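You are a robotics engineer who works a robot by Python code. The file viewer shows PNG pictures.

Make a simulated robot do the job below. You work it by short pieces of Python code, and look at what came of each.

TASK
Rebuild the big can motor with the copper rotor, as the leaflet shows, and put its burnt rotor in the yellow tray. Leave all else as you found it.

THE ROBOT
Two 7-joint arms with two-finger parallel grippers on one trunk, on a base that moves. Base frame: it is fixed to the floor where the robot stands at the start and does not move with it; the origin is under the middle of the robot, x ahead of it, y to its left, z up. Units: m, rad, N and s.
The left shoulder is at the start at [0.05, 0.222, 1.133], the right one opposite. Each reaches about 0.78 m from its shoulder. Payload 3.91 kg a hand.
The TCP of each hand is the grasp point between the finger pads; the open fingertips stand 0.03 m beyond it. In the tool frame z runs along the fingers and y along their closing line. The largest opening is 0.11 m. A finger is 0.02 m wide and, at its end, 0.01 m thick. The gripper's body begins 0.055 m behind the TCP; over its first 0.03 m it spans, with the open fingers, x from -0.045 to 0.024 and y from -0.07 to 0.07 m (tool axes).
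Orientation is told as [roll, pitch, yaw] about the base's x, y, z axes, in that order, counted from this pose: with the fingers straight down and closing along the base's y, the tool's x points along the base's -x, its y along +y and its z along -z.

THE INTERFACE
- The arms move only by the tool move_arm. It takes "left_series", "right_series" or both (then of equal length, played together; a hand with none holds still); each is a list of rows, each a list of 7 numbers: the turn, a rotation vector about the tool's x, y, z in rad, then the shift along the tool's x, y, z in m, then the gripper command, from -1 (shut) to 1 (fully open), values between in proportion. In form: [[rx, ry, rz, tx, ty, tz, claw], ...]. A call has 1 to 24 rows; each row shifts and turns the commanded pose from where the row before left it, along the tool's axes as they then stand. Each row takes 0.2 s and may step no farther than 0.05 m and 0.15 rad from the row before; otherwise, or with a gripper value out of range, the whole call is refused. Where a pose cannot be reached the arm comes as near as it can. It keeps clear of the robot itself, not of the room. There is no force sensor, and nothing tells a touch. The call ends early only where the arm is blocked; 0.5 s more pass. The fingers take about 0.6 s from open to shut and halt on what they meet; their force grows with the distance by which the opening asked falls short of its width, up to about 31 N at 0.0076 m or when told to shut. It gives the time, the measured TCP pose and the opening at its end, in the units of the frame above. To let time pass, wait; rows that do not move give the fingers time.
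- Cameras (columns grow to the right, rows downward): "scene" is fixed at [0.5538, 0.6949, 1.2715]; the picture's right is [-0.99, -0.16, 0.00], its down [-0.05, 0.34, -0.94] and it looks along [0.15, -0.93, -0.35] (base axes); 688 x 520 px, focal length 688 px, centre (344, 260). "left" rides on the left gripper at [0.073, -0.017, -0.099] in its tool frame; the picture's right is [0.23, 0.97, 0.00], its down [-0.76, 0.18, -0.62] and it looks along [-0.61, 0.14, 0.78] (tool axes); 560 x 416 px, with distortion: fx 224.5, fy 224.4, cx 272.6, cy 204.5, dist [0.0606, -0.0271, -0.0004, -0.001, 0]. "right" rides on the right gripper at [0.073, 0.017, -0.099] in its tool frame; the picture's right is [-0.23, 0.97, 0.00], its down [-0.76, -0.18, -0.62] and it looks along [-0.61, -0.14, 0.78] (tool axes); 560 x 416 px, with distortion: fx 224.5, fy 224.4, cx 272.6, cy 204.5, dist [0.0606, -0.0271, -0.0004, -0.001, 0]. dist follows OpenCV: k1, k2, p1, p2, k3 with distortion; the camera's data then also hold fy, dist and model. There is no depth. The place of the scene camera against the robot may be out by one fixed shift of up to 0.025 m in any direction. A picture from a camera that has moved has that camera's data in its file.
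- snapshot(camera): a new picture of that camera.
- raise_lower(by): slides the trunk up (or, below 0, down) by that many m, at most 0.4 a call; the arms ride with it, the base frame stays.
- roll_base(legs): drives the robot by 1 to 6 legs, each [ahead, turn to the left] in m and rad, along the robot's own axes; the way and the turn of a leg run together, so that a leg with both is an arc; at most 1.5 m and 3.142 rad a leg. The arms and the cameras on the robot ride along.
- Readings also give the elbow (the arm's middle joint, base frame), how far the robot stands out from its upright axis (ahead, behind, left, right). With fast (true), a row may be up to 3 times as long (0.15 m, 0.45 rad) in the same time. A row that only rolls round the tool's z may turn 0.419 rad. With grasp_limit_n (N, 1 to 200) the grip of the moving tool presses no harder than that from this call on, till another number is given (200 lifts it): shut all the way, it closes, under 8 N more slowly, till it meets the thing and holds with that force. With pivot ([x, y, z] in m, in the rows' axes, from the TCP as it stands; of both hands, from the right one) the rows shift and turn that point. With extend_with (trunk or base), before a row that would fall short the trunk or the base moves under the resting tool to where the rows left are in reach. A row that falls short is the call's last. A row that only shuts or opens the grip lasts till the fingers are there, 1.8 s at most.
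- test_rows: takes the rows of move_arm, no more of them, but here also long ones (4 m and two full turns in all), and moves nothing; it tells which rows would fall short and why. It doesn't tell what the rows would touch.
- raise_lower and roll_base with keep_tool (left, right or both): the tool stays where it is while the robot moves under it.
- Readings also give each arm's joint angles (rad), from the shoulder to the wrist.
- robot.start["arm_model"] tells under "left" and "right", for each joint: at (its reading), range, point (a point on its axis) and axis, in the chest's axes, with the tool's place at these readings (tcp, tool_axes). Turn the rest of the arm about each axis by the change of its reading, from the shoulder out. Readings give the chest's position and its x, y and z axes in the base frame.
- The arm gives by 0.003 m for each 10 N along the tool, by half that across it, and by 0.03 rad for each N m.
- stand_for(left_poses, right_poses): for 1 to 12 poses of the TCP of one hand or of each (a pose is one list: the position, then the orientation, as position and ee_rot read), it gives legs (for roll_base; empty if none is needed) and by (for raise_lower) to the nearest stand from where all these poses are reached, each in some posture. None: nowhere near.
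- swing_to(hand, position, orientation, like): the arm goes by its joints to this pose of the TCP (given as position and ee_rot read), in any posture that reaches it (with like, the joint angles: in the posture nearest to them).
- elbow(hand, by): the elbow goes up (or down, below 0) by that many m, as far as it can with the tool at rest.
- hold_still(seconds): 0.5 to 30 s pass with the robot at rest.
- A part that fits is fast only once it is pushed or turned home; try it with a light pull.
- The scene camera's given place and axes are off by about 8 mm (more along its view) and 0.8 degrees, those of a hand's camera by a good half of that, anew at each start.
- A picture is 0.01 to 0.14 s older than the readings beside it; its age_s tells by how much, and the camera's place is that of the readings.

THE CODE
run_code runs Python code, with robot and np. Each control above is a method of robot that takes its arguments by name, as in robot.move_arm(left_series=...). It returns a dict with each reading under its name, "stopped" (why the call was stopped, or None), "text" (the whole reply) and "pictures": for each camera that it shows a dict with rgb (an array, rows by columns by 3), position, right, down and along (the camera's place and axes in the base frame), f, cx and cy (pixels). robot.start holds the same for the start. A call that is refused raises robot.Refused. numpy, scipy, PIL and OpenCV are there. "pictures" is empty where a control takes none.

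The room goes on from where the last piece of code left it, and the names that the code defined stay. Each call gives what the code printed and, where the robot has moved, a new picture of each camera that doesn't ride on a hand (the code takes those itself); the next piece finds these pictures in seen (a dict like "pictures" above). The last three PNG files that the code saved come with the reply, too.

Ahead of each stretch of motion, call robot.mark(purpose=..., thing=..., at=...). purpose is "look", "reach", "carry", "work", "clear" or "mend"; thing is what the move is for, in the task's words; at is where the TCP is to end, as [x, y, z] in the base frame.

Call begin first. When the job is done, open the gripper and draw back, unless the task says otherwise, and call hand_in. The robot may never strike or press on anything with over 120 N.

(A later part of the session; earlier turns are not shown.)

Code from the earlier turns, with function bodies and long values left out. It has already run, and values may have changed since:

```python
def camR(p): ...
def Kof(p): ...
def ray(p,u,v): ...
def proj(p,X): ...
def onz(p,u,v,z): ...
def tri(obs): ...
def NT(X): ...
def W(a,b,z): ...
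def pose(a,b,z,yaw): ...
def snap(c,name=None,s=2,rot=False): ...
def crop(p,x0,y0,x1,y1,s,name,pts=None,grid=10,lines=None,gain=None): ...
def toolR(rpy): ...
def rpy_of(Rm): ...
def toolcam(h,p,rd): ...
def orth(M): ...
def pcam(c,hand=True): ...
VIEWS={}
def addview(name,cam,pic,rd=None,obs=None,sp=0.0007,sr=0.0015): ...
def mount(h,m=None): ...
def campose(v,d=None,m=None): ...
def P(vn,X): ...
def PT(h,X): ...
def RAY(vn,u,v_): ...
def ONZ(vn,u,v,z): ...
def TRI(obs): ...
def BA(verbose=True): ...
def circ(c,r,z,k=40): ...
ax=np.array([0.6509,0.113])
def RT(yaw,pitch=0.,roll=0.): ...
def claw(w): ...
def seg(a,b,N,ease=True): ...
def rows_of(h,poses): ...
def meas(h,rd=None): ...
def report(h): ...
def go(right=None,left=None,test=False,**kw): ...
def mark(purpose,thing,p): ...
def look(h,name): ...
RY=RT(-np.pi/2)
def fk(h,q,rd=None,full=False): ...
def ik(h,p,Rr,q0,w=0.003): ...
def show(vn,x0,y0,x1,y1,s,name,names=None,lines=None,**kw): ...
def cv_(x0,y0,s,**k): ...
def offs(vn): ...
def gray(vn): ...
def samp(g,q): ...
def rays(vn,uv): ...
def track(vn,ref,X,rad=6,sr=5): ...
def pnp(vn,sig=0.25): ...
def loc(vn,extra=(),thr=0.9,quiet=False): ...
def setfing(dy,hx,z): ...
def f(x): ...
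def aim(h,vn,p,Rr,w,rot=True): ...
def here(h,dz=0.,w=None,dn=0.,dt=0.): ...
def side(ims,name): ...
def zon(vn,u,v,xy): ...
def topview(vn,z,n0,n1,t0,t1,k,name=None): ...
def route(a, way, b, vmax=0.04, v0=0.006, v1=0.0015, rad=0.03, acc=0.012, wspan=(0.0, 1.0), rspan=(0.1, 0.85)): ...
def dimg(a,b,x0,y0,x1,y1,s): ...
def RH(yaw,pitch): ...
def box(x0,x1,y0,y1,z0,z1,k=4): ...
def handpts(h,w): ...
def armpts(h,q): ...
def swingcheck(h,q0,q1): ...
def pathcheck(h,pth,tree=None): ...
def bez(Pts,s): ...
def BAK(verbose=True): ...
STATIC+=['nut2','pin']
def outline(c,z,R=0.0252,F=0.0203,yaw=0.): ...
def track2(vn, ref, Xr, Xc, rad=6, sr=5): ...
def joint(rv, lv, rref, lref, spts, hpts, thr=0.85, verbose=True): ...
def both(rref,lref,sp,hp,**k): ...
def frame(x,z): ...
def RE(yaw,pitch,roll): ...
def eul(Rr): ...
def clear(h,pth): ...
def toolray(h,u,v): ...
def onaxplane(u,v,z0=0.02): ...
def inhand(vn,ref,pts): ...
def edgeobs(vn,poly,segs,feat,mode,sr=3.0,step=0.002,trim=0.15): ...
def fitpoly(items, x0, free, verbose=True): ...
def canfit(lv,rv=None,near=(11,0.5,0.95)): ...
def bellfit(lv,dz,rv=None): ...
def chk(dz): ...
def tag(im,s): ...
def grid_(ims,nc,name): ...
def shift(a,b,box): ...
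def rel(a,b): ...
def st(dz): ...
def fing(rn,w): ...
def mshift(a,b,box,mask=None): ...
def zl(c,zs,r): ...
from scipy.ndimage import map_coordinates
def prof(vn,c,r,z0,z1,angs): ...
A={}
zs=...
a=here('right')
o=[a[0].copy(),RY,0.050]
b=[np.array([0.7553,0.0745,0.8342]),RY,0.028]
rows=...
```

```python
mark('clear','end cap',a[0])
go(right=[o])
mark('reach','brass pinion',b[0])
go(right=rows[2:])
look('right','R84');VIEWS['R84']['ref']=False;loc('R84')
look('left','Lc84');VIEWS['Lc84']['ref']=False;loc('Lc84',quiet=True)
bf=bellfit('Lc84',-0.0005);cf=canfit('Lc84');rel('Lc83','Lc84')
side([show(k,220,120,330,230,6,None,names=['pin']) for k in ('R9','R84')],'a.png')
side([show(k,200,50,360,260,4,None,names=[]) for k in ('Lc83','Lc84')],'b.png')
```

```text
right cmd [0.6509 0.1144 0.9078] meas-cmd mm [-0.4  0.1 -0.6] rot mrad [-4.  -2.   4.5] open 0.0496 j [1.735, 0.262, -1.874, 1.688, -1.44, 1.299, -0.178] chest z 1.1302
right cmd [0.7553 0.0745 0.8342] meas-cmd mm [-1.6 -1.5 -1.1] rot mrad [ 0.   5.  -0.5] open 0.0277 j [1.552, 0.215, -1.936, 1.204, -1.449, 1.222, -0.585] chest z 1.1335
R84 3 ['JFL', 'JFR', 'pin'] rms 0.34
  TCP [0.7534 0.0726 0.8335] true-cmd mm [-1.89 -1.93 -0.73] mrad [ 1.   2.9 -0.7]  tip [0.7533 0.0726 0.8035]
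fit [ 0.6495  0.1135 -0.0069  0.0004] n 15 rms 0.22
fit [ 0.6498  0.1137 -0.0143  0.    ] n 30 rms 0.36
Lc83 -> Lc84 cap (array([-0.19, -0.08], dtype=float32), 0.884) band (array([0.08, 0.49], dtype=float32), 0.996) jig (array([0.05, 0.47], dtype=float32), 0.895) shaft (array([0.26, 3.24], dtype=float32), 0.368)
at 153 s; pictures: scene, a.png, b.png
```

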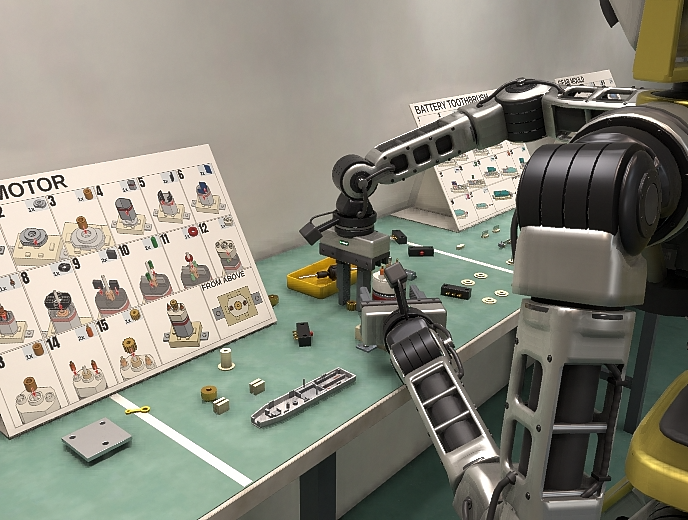

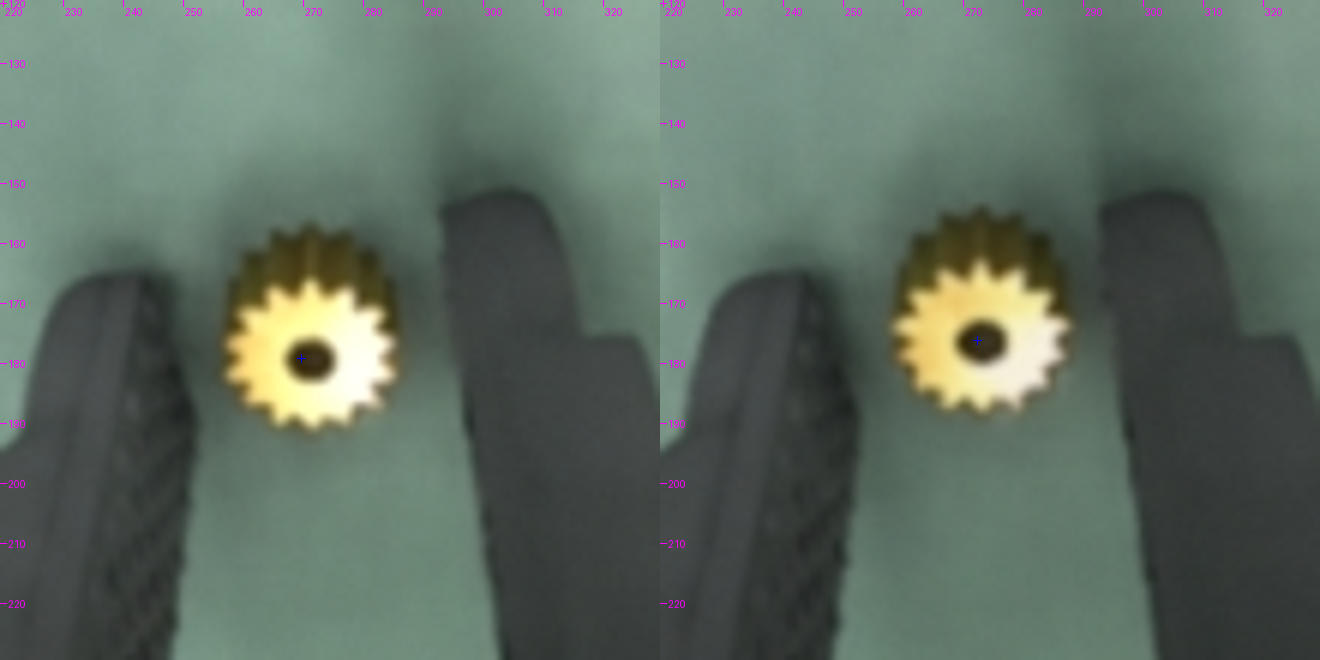

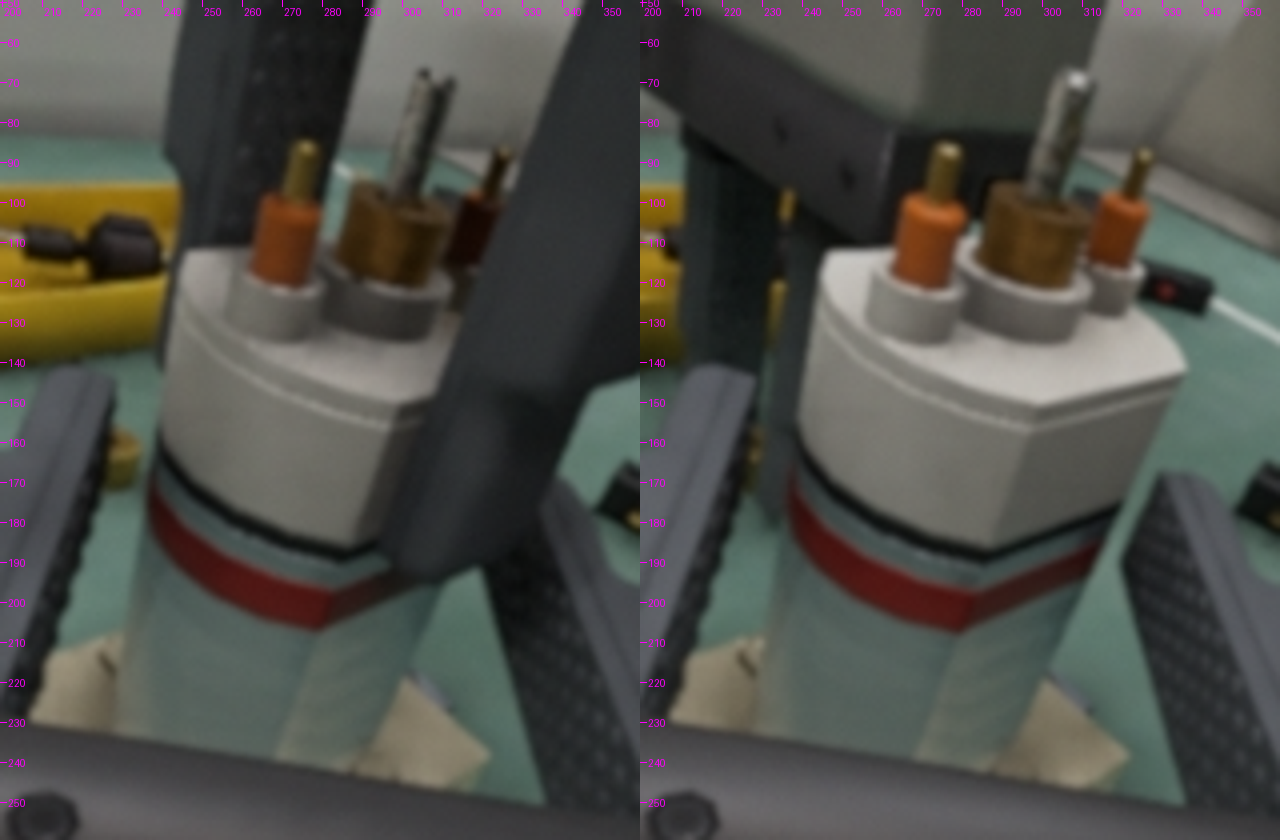

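```python
def seam(vn):
    im=VIEWS[vn]['pic']['rgb'].astype(float);res=[]
    for u0 in (262,268,274,280):
        s=np.arange(0,45,0.1);u=u0+4-0.22*s*0.9;v=168+s
        pr=np.stack([np.mean([map_coordinates(im[:,:,k],[v+0.35*d,u+d],order=3) for d in (-1,0,1)],0) for k in range(3)],1)
        lum=pr.mean(1);red=pr[:,0]-pr[:,1]
        from scipy.ndimage import gaussian_filter1d as gf
        g=gf(lum,5,order=1);i0=g[:260].argmin();gr=gf(red,5,order=1);i1=gr.argmax()
        res.append(round(s[i1]-s[i0],1))
    return res
for k in ['Lc57','Lc62','Lc67','Lc68','Lc71','Lc79','Lc80','Lc81','Lc82','Lc83','Lc84']: print(k,seam(k),np.mean(seam(k)).round(2))
```

```text
Lc57 [np.float64(10.7), np.float64(10.7), np.float64(10.5), np.float64(10.3)] 10.55
Lc62 [np.float64(10.8), np.float64(10.8), np.float64(10.6), np.float64(10.6)] 10.7
Lc67 [np.float64(11.0), np.float64(11.2), np.float64(11.0), np.float64(10.9)] 11.02
Lc68 [np.float64(10.9), np.float64(11.0), np.float64(11.1), np.float64(10.7)] 10.92
Lc71 [np.float64(13.1), np.float64(12.9), np.float64(12.8), np.float64(12.5)] 12.82
Lc79 [np.float64(12.8), np.float64(12.8), np.float64(12.7), np.float64(12.3)] 12.65
Lc80 [np.float64(11.0), np.float64(11.0), np.float64(10.9), np.float64(10.7)] 10.9
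Lc81 [np.float64(11.1), np.float64(11.2), np.float64(11.1), np.float64(10.9)] 11.08
Lc82 [np.float64(11.2), np.float64(11.1), np.float64(10.9), np.float64(10.9)] 11.02
Lc83 [np.float64(11.3), np.float64(11.2), np.float64(11.1), np.float64(10.9)] 11.12
Lc84 [np.float64(11.3), np.float64(11.1), np.float64(11.1), np.float64(10.9)] 11.1
at 153 s; pictures: none, as the robot has not moved
```

```python
a=[np.array([0.7565,0.0757,0.8338]),RY,0.022];b=[a[0].copy(),RY,0.0]
go(right=[a,b])
look('right','R85');VIEWS['R85']['ref']=False
STATIC.remove('pin') if 'pin' in STATIC else None
side([show(k,235,140,310,215,8,None,names=[]) for k in ('R8','R85')],'a.png')
```

```text
right cmd [0.7565 0.0757 0.8338] meas-cmd mm [-1.3 -0.8 -0.4] rot mrad [-2.   5.  -0.5] open 0.0164 j [1.548, 0.204, -1.932, 1.187, -1.447, 1.225, -0.592] chest z 1.1335
at 153 s; pictures: scene, a.png
```

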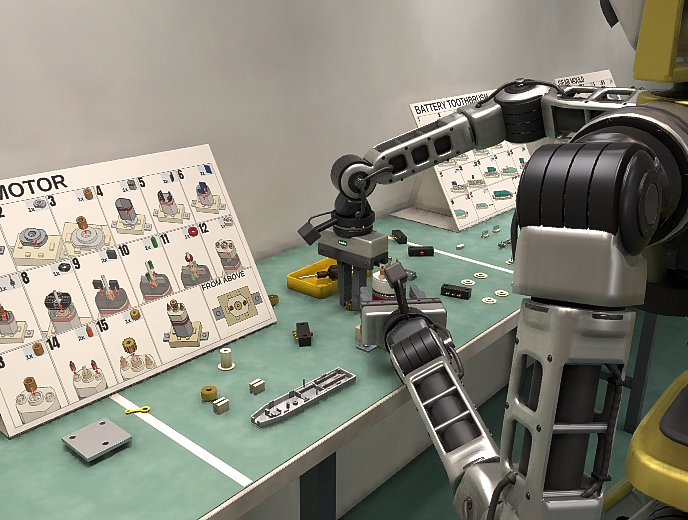

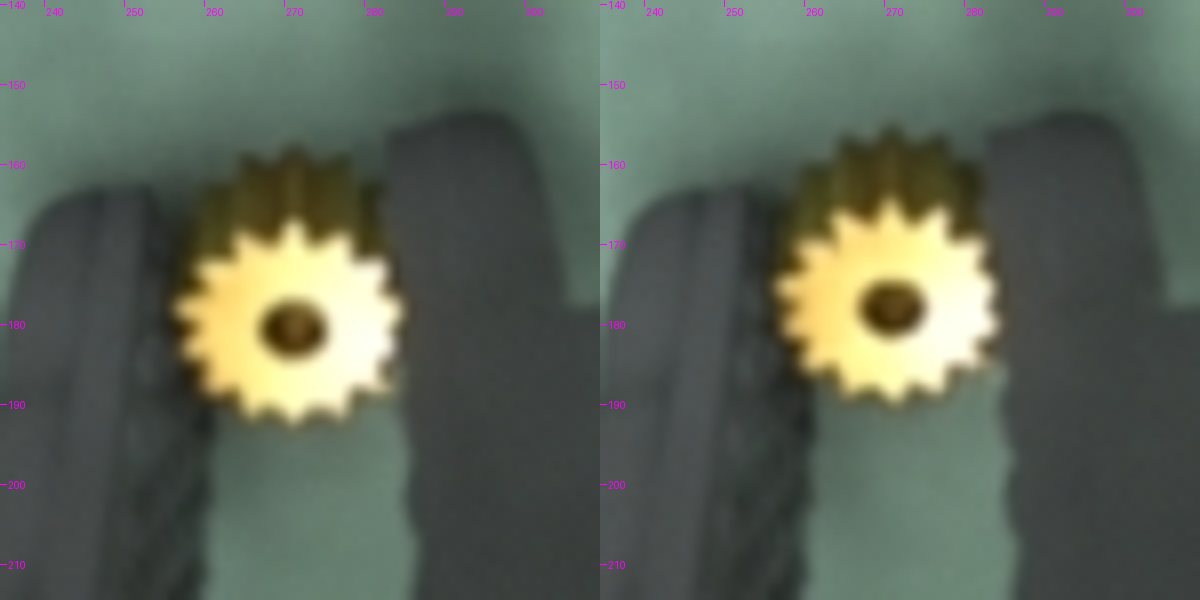

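```python
def hole(vn,u0,v0):
    im=VIEWS[vn]['pic']['rgb'].astype(float).mean(2);ys,xs=np.mgrid[int(v0)-6:int(v0)+8,int(u0)-6:int(u0)+8]
    w=np.clip(150-im[ys,xs],0,60)*(((xs-u0)**2+(ys-v0)**2)<36);return (w*xs).sum()/w.sum(),(w*ys).sum()/w.sum()
HT={}
for vn,uv,z in [('R8',(271,180),0.0202),('R85',(271,178),0.0216)]:
    h=hole(vn,*uv);o,d=toolray('right',*h);X=o+d*(z-o[2])/d[2];HT[vn]=X;print(vn,np.round(h,2),X.round(5))
side([show('R83',250,195,295,245,12,None,names=[]),show('Lc83',285,55,330,105,12,None,names=[])],'a.png')
side([show('R12',250,195,295,245,12,None,names=[]),show('Lc84',285,55,330,105,12,None,names=[])],'b.png')
```

```text
R8 [271.08 180.79] [ 0.0004 -0.0003  0.0202]
R85 [270.93 178.11] [ 0.0014 -0.0002  0.0216]
at 153 s; pictures: a.png, b.png
```

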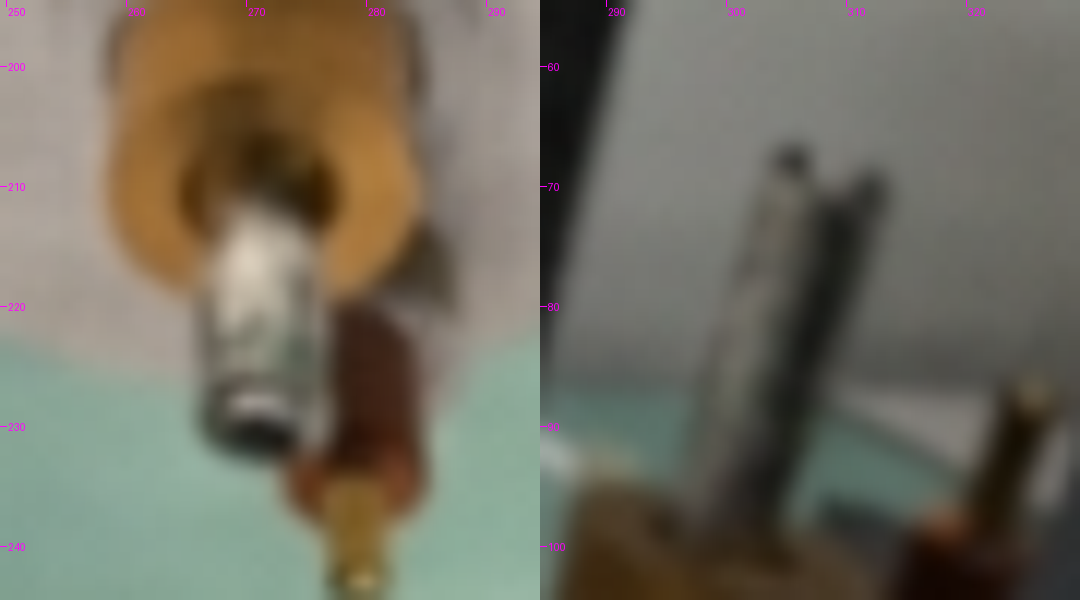

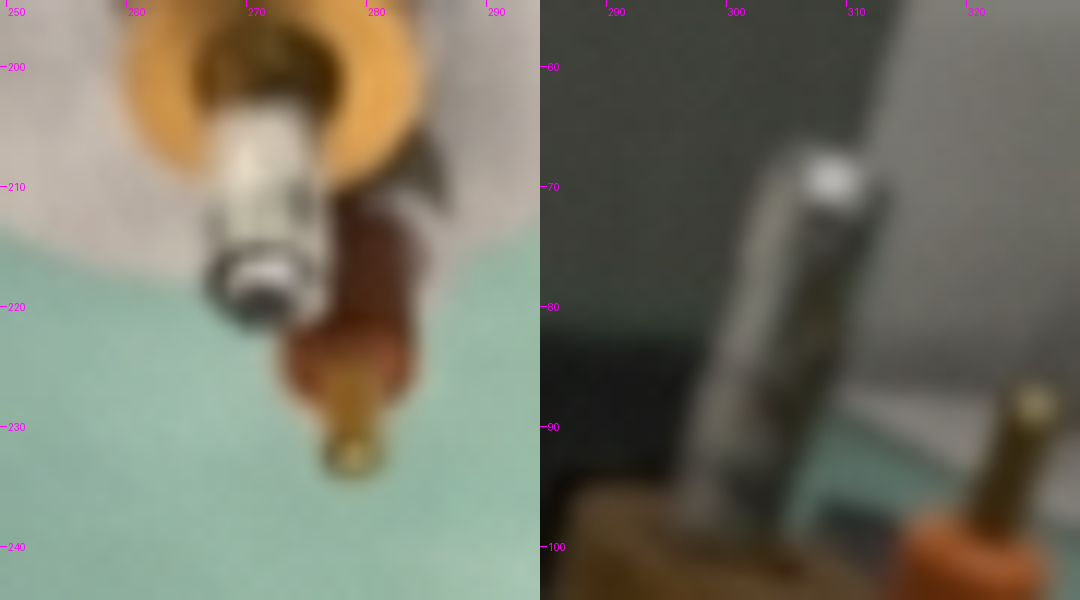

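```python
Xs,e=TRI([('R83',271.3,229.6),('Lc83',308.6,68.6)]);print(Xs,e)
print('orig',ONZ('R12',271.3,218.3,Xs[2]), 'orig hole', VIEWS['R6']['p']+VIEWS['R6']['R']@HT['R8'])
tp=np.array([Xs[0],Xs[1],0.9650])-RY@np.array([HT['R85'][0],HT['R85'][1],0]);print('true target',tp)
b=[tp+np.array([0.0008,0.0004,0.0010]),RY,0.0]
a=here('right')
rows=route(a,[[a[0][0],a[0][1],0.985],[b[0][0],b[0][1],0.995]],b,vmax=0.04,v0=0.008,v1=0.001,rad=[0.06,0.025])
for r in rows: print(r[0].round(4))
```

```text
[0.6502 0.1137 0.9283] [array([-0.1,  0.2]), array([-0.3,  0.1])]
orig [0.6499 0.1142 0.9283] orig hole [0.6496 0.1132 0.9272]
true target [0.6504 0.1123 0.965 ]
[0.7565 0.0757 0.8408]
[0.7565 0.0757 0.8581]
[0.7565 0.0757 0.8859]
[0.7565 0.0757 0.9207]
[0.7521 0.0773 0.9549]
[0.7318 0.0844 0.9812]
[0.7004 0.0954 0.9903]
[0.6678 0.1069 0.9928]
[0.6528 0.1122 0.982 ]
[0.6512 0.1127 0.973 ]
[0.6512 0.1127 0.9688]
[0.6512 0.1127 0.9669]
[0.6512 0.1127 0.966 ]
at 153 s; pictures: none, as the robot has not moved
```

```python
mark('carry','brass pinion',[0.6504,0.1125,0.949])
go(right=rows)
def both(i):
    rn,ln='R%d'%i,'Lc%d'%i
    look('right',rn);VIEWS[rn]['ref']=False;loc(rn);look('left',ln);VIEWS[ln]['ref']=False;loc(ln,quiet=True);return rn,ln
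rn,ln=both(86)
H=VIEWS[rn]['p']+VIEWS[rn]['R']@HT['R85'];print('hole top',H,'shaft',Xs)
ls=[circ(H,0.0085,H[2]),circ(H,0.0085,H[2]-0.0116),circ(Xs,0.002,Xs[2]),np.array([[Xs[0],Xs[1],0.915],[Xs[0],Xs[1],0.95]])]
side([show(ln,270,0,370,120,7,None,names=[],lines=ls,gain=0.7),show(ln,270,0,370,120,7,None,names=[],gain=0.7)],'a.png')
show(rn,220,100,320,210,8,'b.png',names=[],lines=ls[:3])
```

```text
right cmd [0.6512 0.1127 0.966 ] meas-cmd mm [-1.3  0.2 -0.8] rot mrad [ 0.   5.  -0.5] open 0.016 j [1.836, 0.281, -1.813, 1.689, -1.33, 1.379, -0.201] chest z 1.1331
R86 6 ['JNL', 'JFL', 'JFR', 'tLf', 'd3', 'brass'] rms 0.07
  TCP [0.651  0.1129 0.9645] true-cmd mm [-0.21  0.17 -1.47] mrad [ 0.8  3.7 -1.5]  tip [0.6509 0.1129 0.9345]
hole top [0.6507 0.1143 0.9429] shaft [0.6502 0.1137 0.9283]
at 156 s; pictures: scene, a.png, b.png
```

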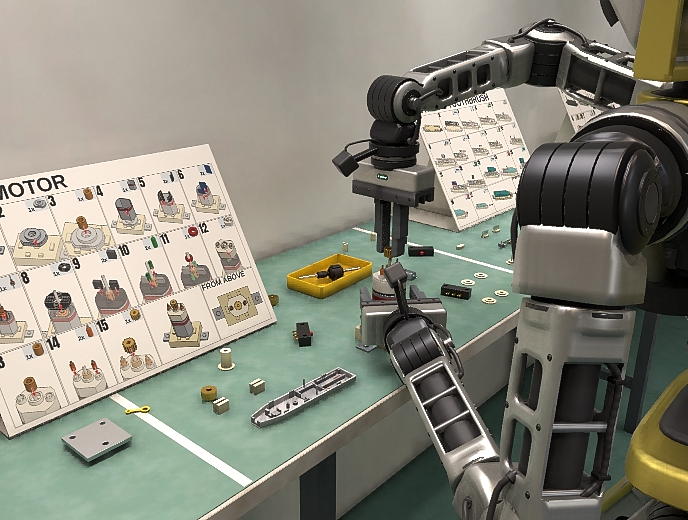

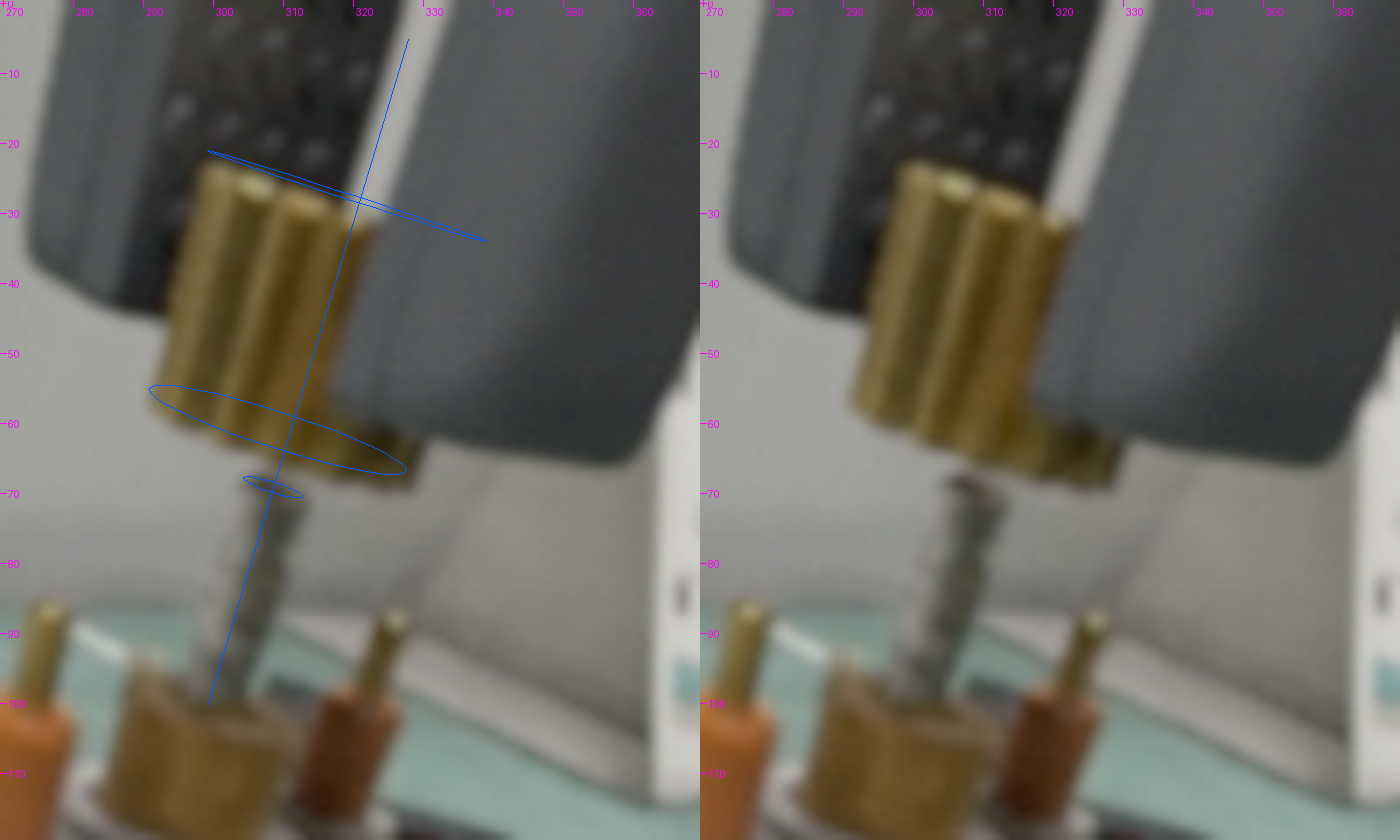

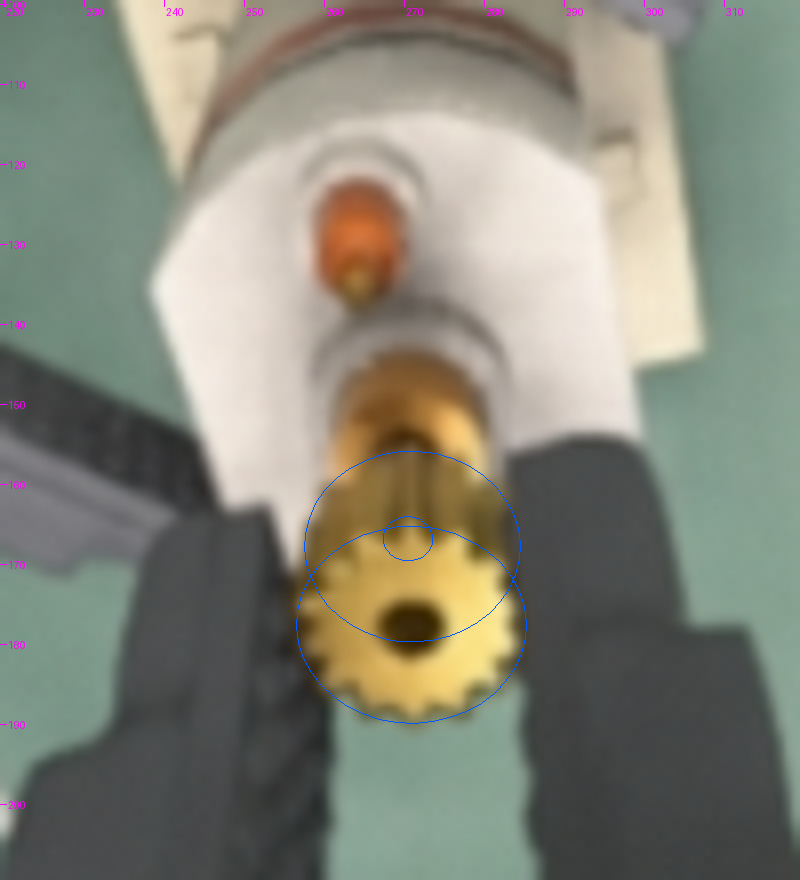

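```python
b=[np.array([0.6511,0.1127,0.9615]),RY,0.0]
go(right=seg(here('right'),b,3))
rn,ln=both(87)
H=VIEWS[rn]['p']+VIEWS[rn]['R']@HT['R85'];print('hole top',H,'shaft',Xs,hole(rn,271,178))
side([show(k,270,0,370,120,7,None,names=[],gain=0.7) for k in ('Lc86',ln)],'a.png')
```

```text
right cmd [0.6511 0.1127 0.9615] meas-cmd mm [-1.1  0.8 -1.5] rot mrad [-2.   5.  -0.5] open 0.016 j [1.829, 0.279, -1.819, 1.691, -1.337, 1.372, -0.197] chest z 1.133
R87 6 ['JNL', 'JFL', 'JFR', 'tLf', 'd3', 'brass'] rms 0.07
  TCP [0.6508 0.113  0.9604] true-cmd mm [-0.33  0.3  -1.13] mrad [ 0.3  3.7 -0.7]  tip [0.6507 0.113  0.9304]
hole top [0.6505 0.1144 0.9388] shaft [0.6502 0.1137 0.9283] (np.float64(270.791807718348), np.float64(177.97731888964117))
at 157 s; pictures: scene, a.png
```

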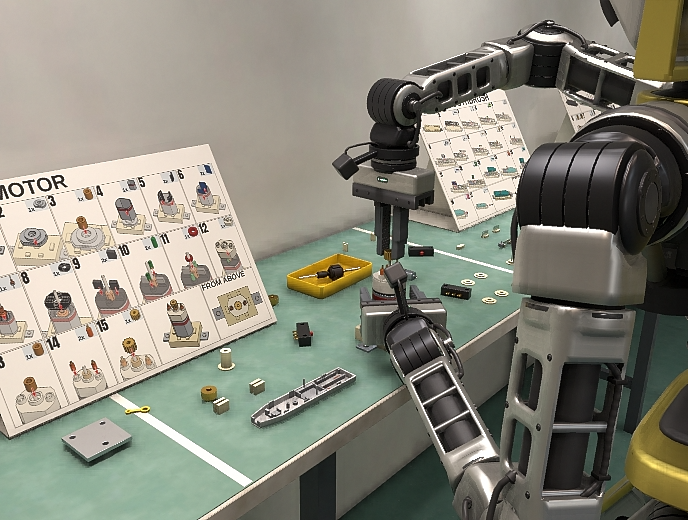

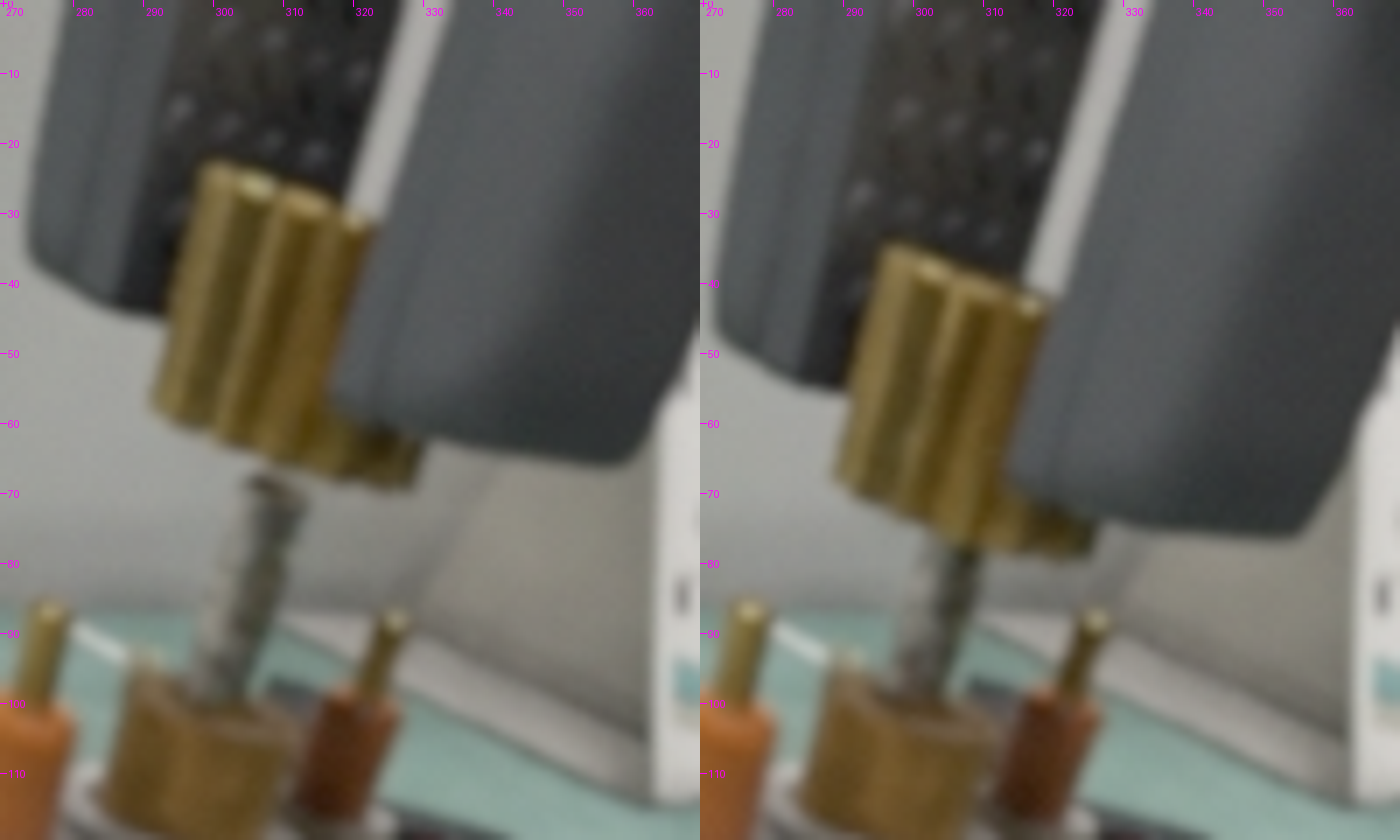

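```python
b=[np.array([0.6509,0.1125,0.9495]),RY,0.0]
go(right=seg(here('right'),b,4))
rn,ln=both(88)
H=VIEWS[rn]['p']+VIEWS[rn]['R']@HT['R85'];print('hole top',H,'shaft',Xs)
side([show(k,260,20,360,140,7,None,names=[],gain=0.7) for k in ('Lc87',ln)],'a.png')
side([show(k,235,130,310,215,8,None,names=[]) for k in ('R6',rn)],'b.png')
```

```text
right cmd [0.6509 0.1125 0.9495] meas-cmd mm [-0.2 -0.   0.9] rot mrad [ 0.   5.  -2.5] open 0.016 j [1.808, 0.278, -1.833, 1.691, -1.36, 1.354, -0.194] chest z 1.1331
R88 6 ['JNL', 'JFL', 'JFR', 'tLf', 'd3', 'brass'] rms 0.1
  TCP [0.651  0.1129 0.9493] true-cmd mm [ 0.13  0.41 -0.23] mrad [ 0.5  3.4 -3. ]  tip [0.6509 0.1129 0.9193]
hole top [0.6508 0.1143 0.9277] shaft [0.6502 0.1137 0.9283]
at 158 s; pictures: scene, a.png, b.png
```

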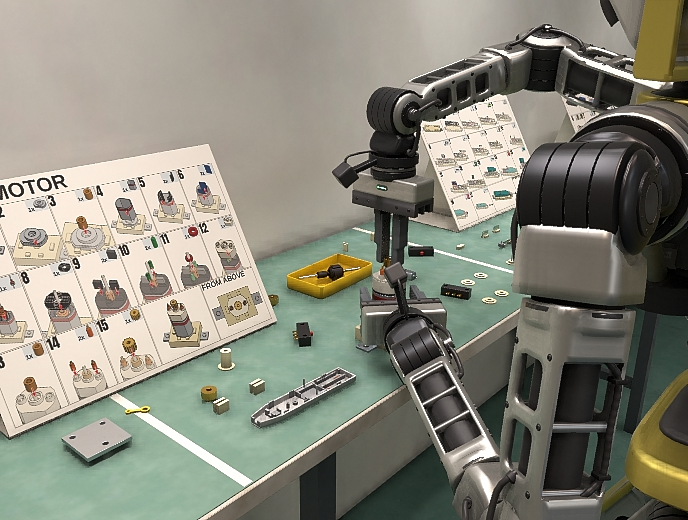

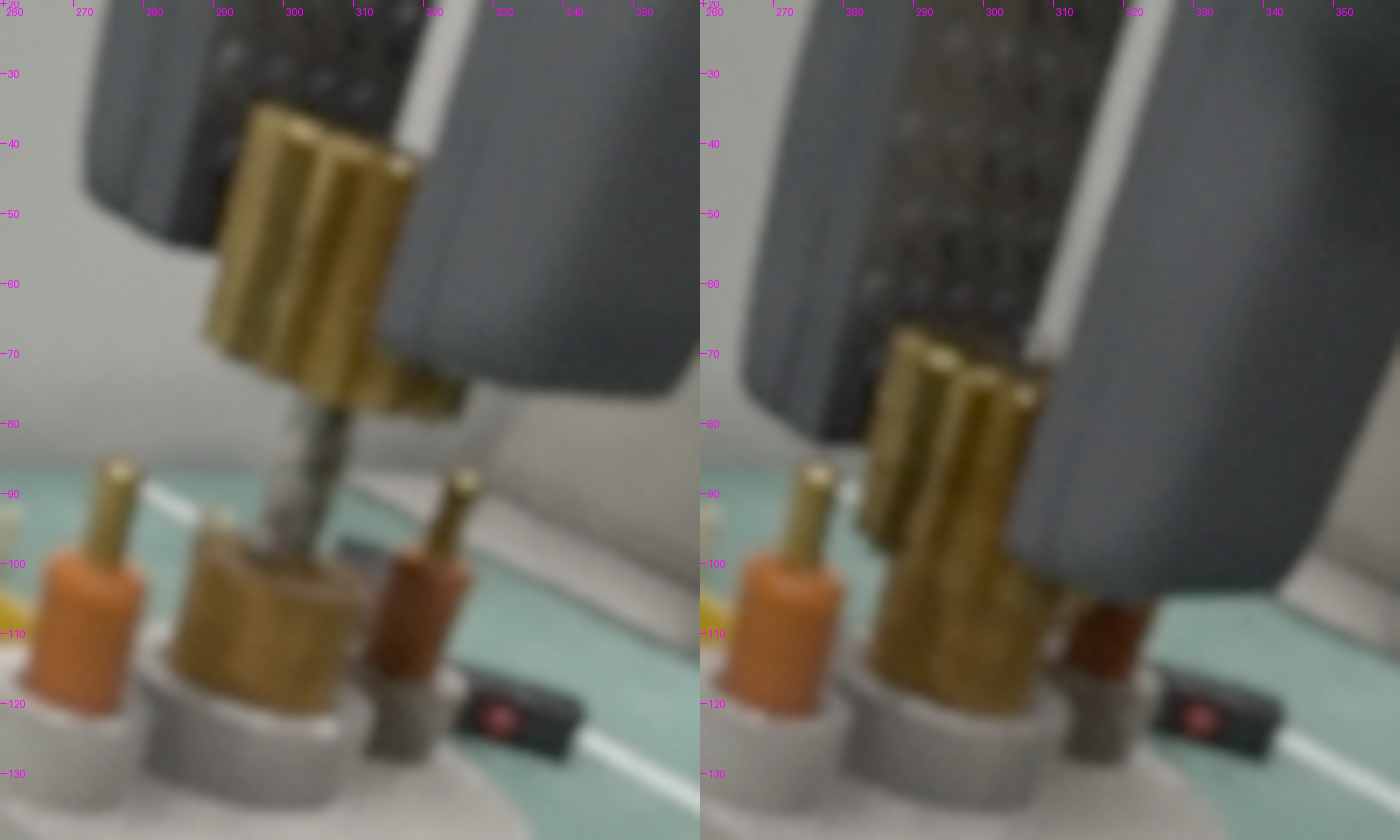

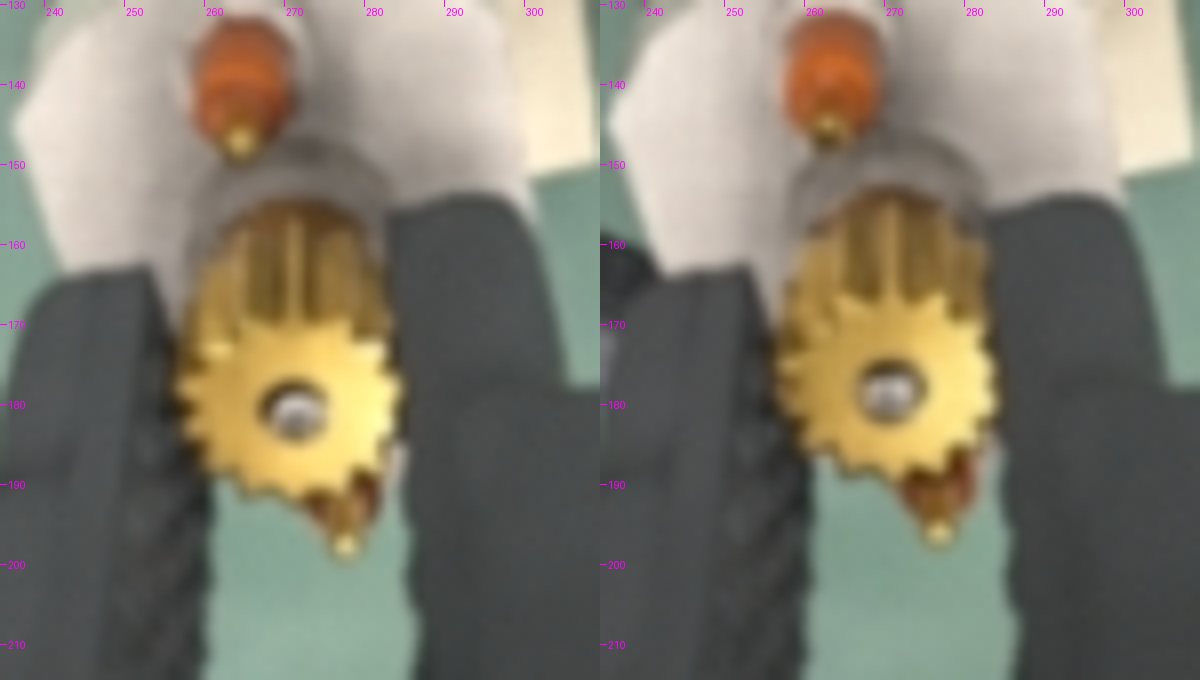

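```python
b=[np.array([0.6505,0.1122,0.9445]),RY,0.0]
mark('work','brass pinion (press home)',[0.6505,0.1125,0.9485])
go(right=seg(here('right'),b,3))
rn,ln=both(89)
H=VIEWS[rn]['p']+VIEWS[rn]['R']@HT['R85'];print('hole top',H,'shaft',Xs)
print('pinion shift in hand',shift(VIEWS['R88']['pic'],VIEWS[rn]['pic'],(258,164,284,190)))
print('pinion L',shift(VIEWS['Lc88']['pic'],VIEWS[ln]['pic'],(282,62,304,94)),'terminal',shift(VIEWS['Lc88']['pic'],VIEWS[ln]['pic'],(258,96,280,126)))
side([show(k,260,20,360,140,7,None,names=[],gain=0.7) for k in ('Lc88',ln)],'a.png')
side([show(k,235,130,310,215,8,None,names=[]) for k in ('R6',rn)],'b.png')
```

```text
right cmd [0.6505 0.1122 0.9445] meas-cmd mm [-0.1  0.2  5.8] rot mrad [ 4.  -2.  -2.5] open 0.016 j [1.808, 0.279, -1.833, 1.696, -1.363, 1.351, -0.19] chest z 1.1332
R89 6 ['JNL', 'JFL', 'JFR', 'tLf', 'd3', 'brass'] rms 0.08
  TCP [0.6506 0.1128 0.9492] true-cmd mm [0.14 0.57 4.7 ] mrad [ 3.1 -1.8 -2.9]  tip [0.6507 0.1129 0.9192]
hole top [0.6505 0.1142 0.9276] shaft [0.6502 0.1137 0.9283]
pinion shift in hand (array([ 0.03, -0.01], dtype=float32), 0.995)
pinion L (array([-0.34,  0.25], dtype=float32), 0.972) terminal (array([-0.42,  0.17], dtype=float32), 0.993)
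at 159 s; pictures: scene, a.png, b.png
```

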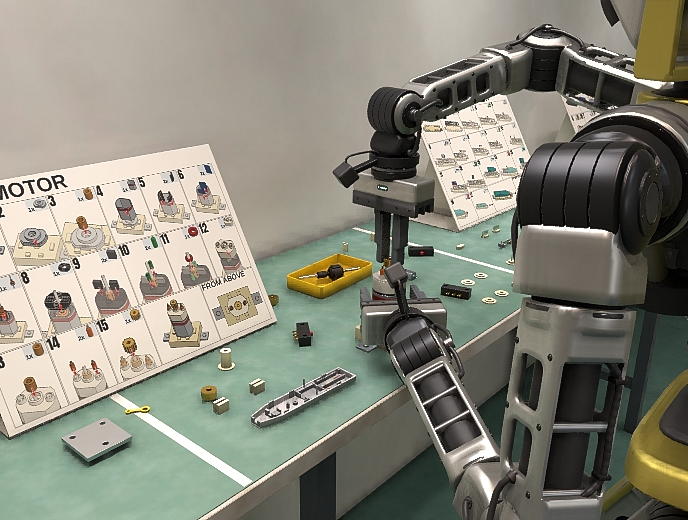

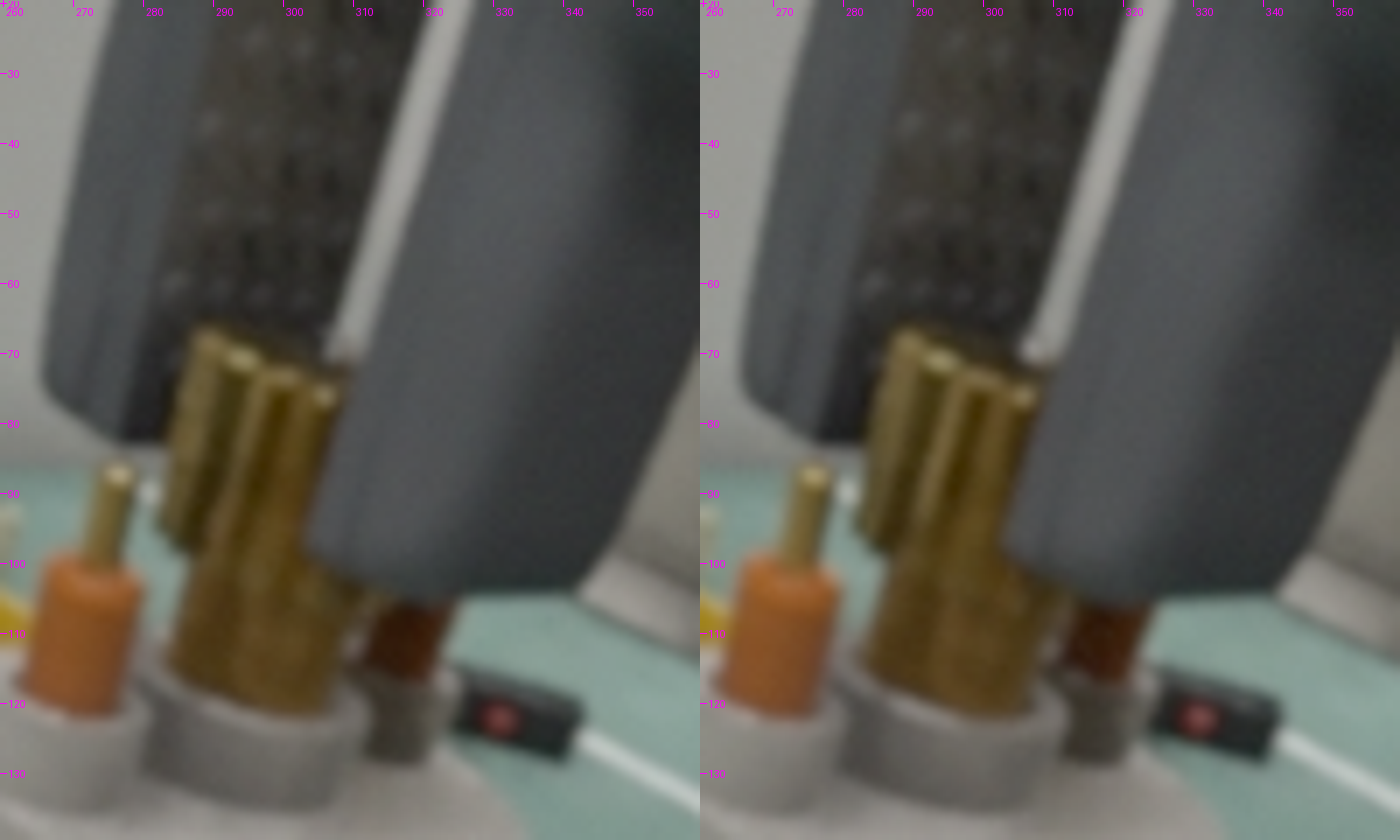

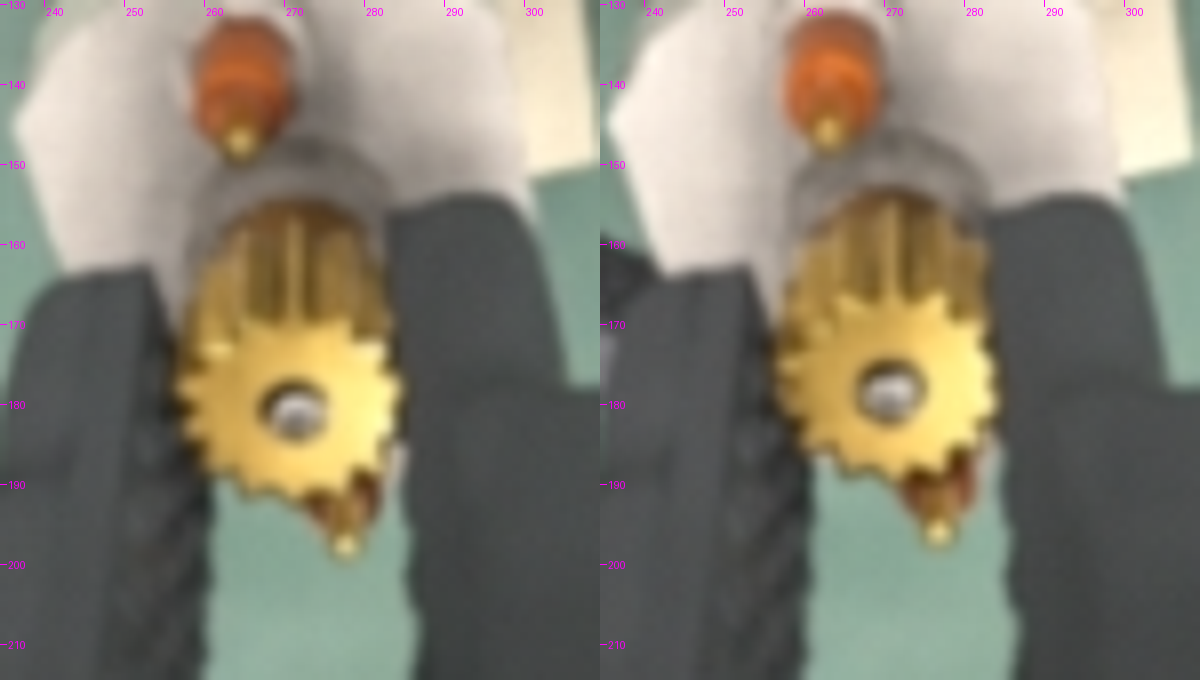

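```python
b=[np.array([0.6505,0.1122,0.9492]),RY,0.0];o=[b[0].copy(),RY,0.032]
mark('clear','brass pinion',b[0])
go(right=seg(here('right'),b,2)+[o])
rn,ln=both(90)
print('pinion L',shift(VIEWS['Lc89']['pic'],VIEWS[ln]['pic'],(282,62,300,94)),'terminal',shift(VIEWS['Lc89']['pic'],VIEWS[ln]['pic'],(258,96,280,126)))
print('seam',seam(ln))
side([show(k,260,40,350,150,7.5,None,names=[],gain=0.7) for k in ('Lc89',ln)],'a.png')
side([show(k,235,130,310,215,6,None,names=[]) for k in ('R4','R5',rn)],'b.png')
```

```text
right cmd [0.6505 0.1122 0.9492] meas-cmd mm [-1.  -0.8  0. ] rot mrad [ 4.  -0.  -2.5] open 0.0322 j [1.81, 0.283, -1.831, 1.703, -1.363, 1.351, -0.187] chest z 1.133
R90 7 ['JNL', 'JFL', 'JFR', 'tLf', 'd3', 'swA', 'brass'] rms 0.09
  TCP [0.6497 0.1119 0.9498] true-cmd mm [-0.79 -0.26  0.58] mrad [ 2.8 -0.6 -2.4]  tip [0.6497 0.112  0.9198]
pinion L (array([ 0.95, -0.5 ], dtype=float32), 0.567) terminal (array([ 0.56, -0.08], dtype=float32), 0.988)
seam [np.float64(11.1), np.float64(11.2), np.float64(11.0), np.float64(10.9)]
at 160 s; pictures: scene, a.png, b.png
```

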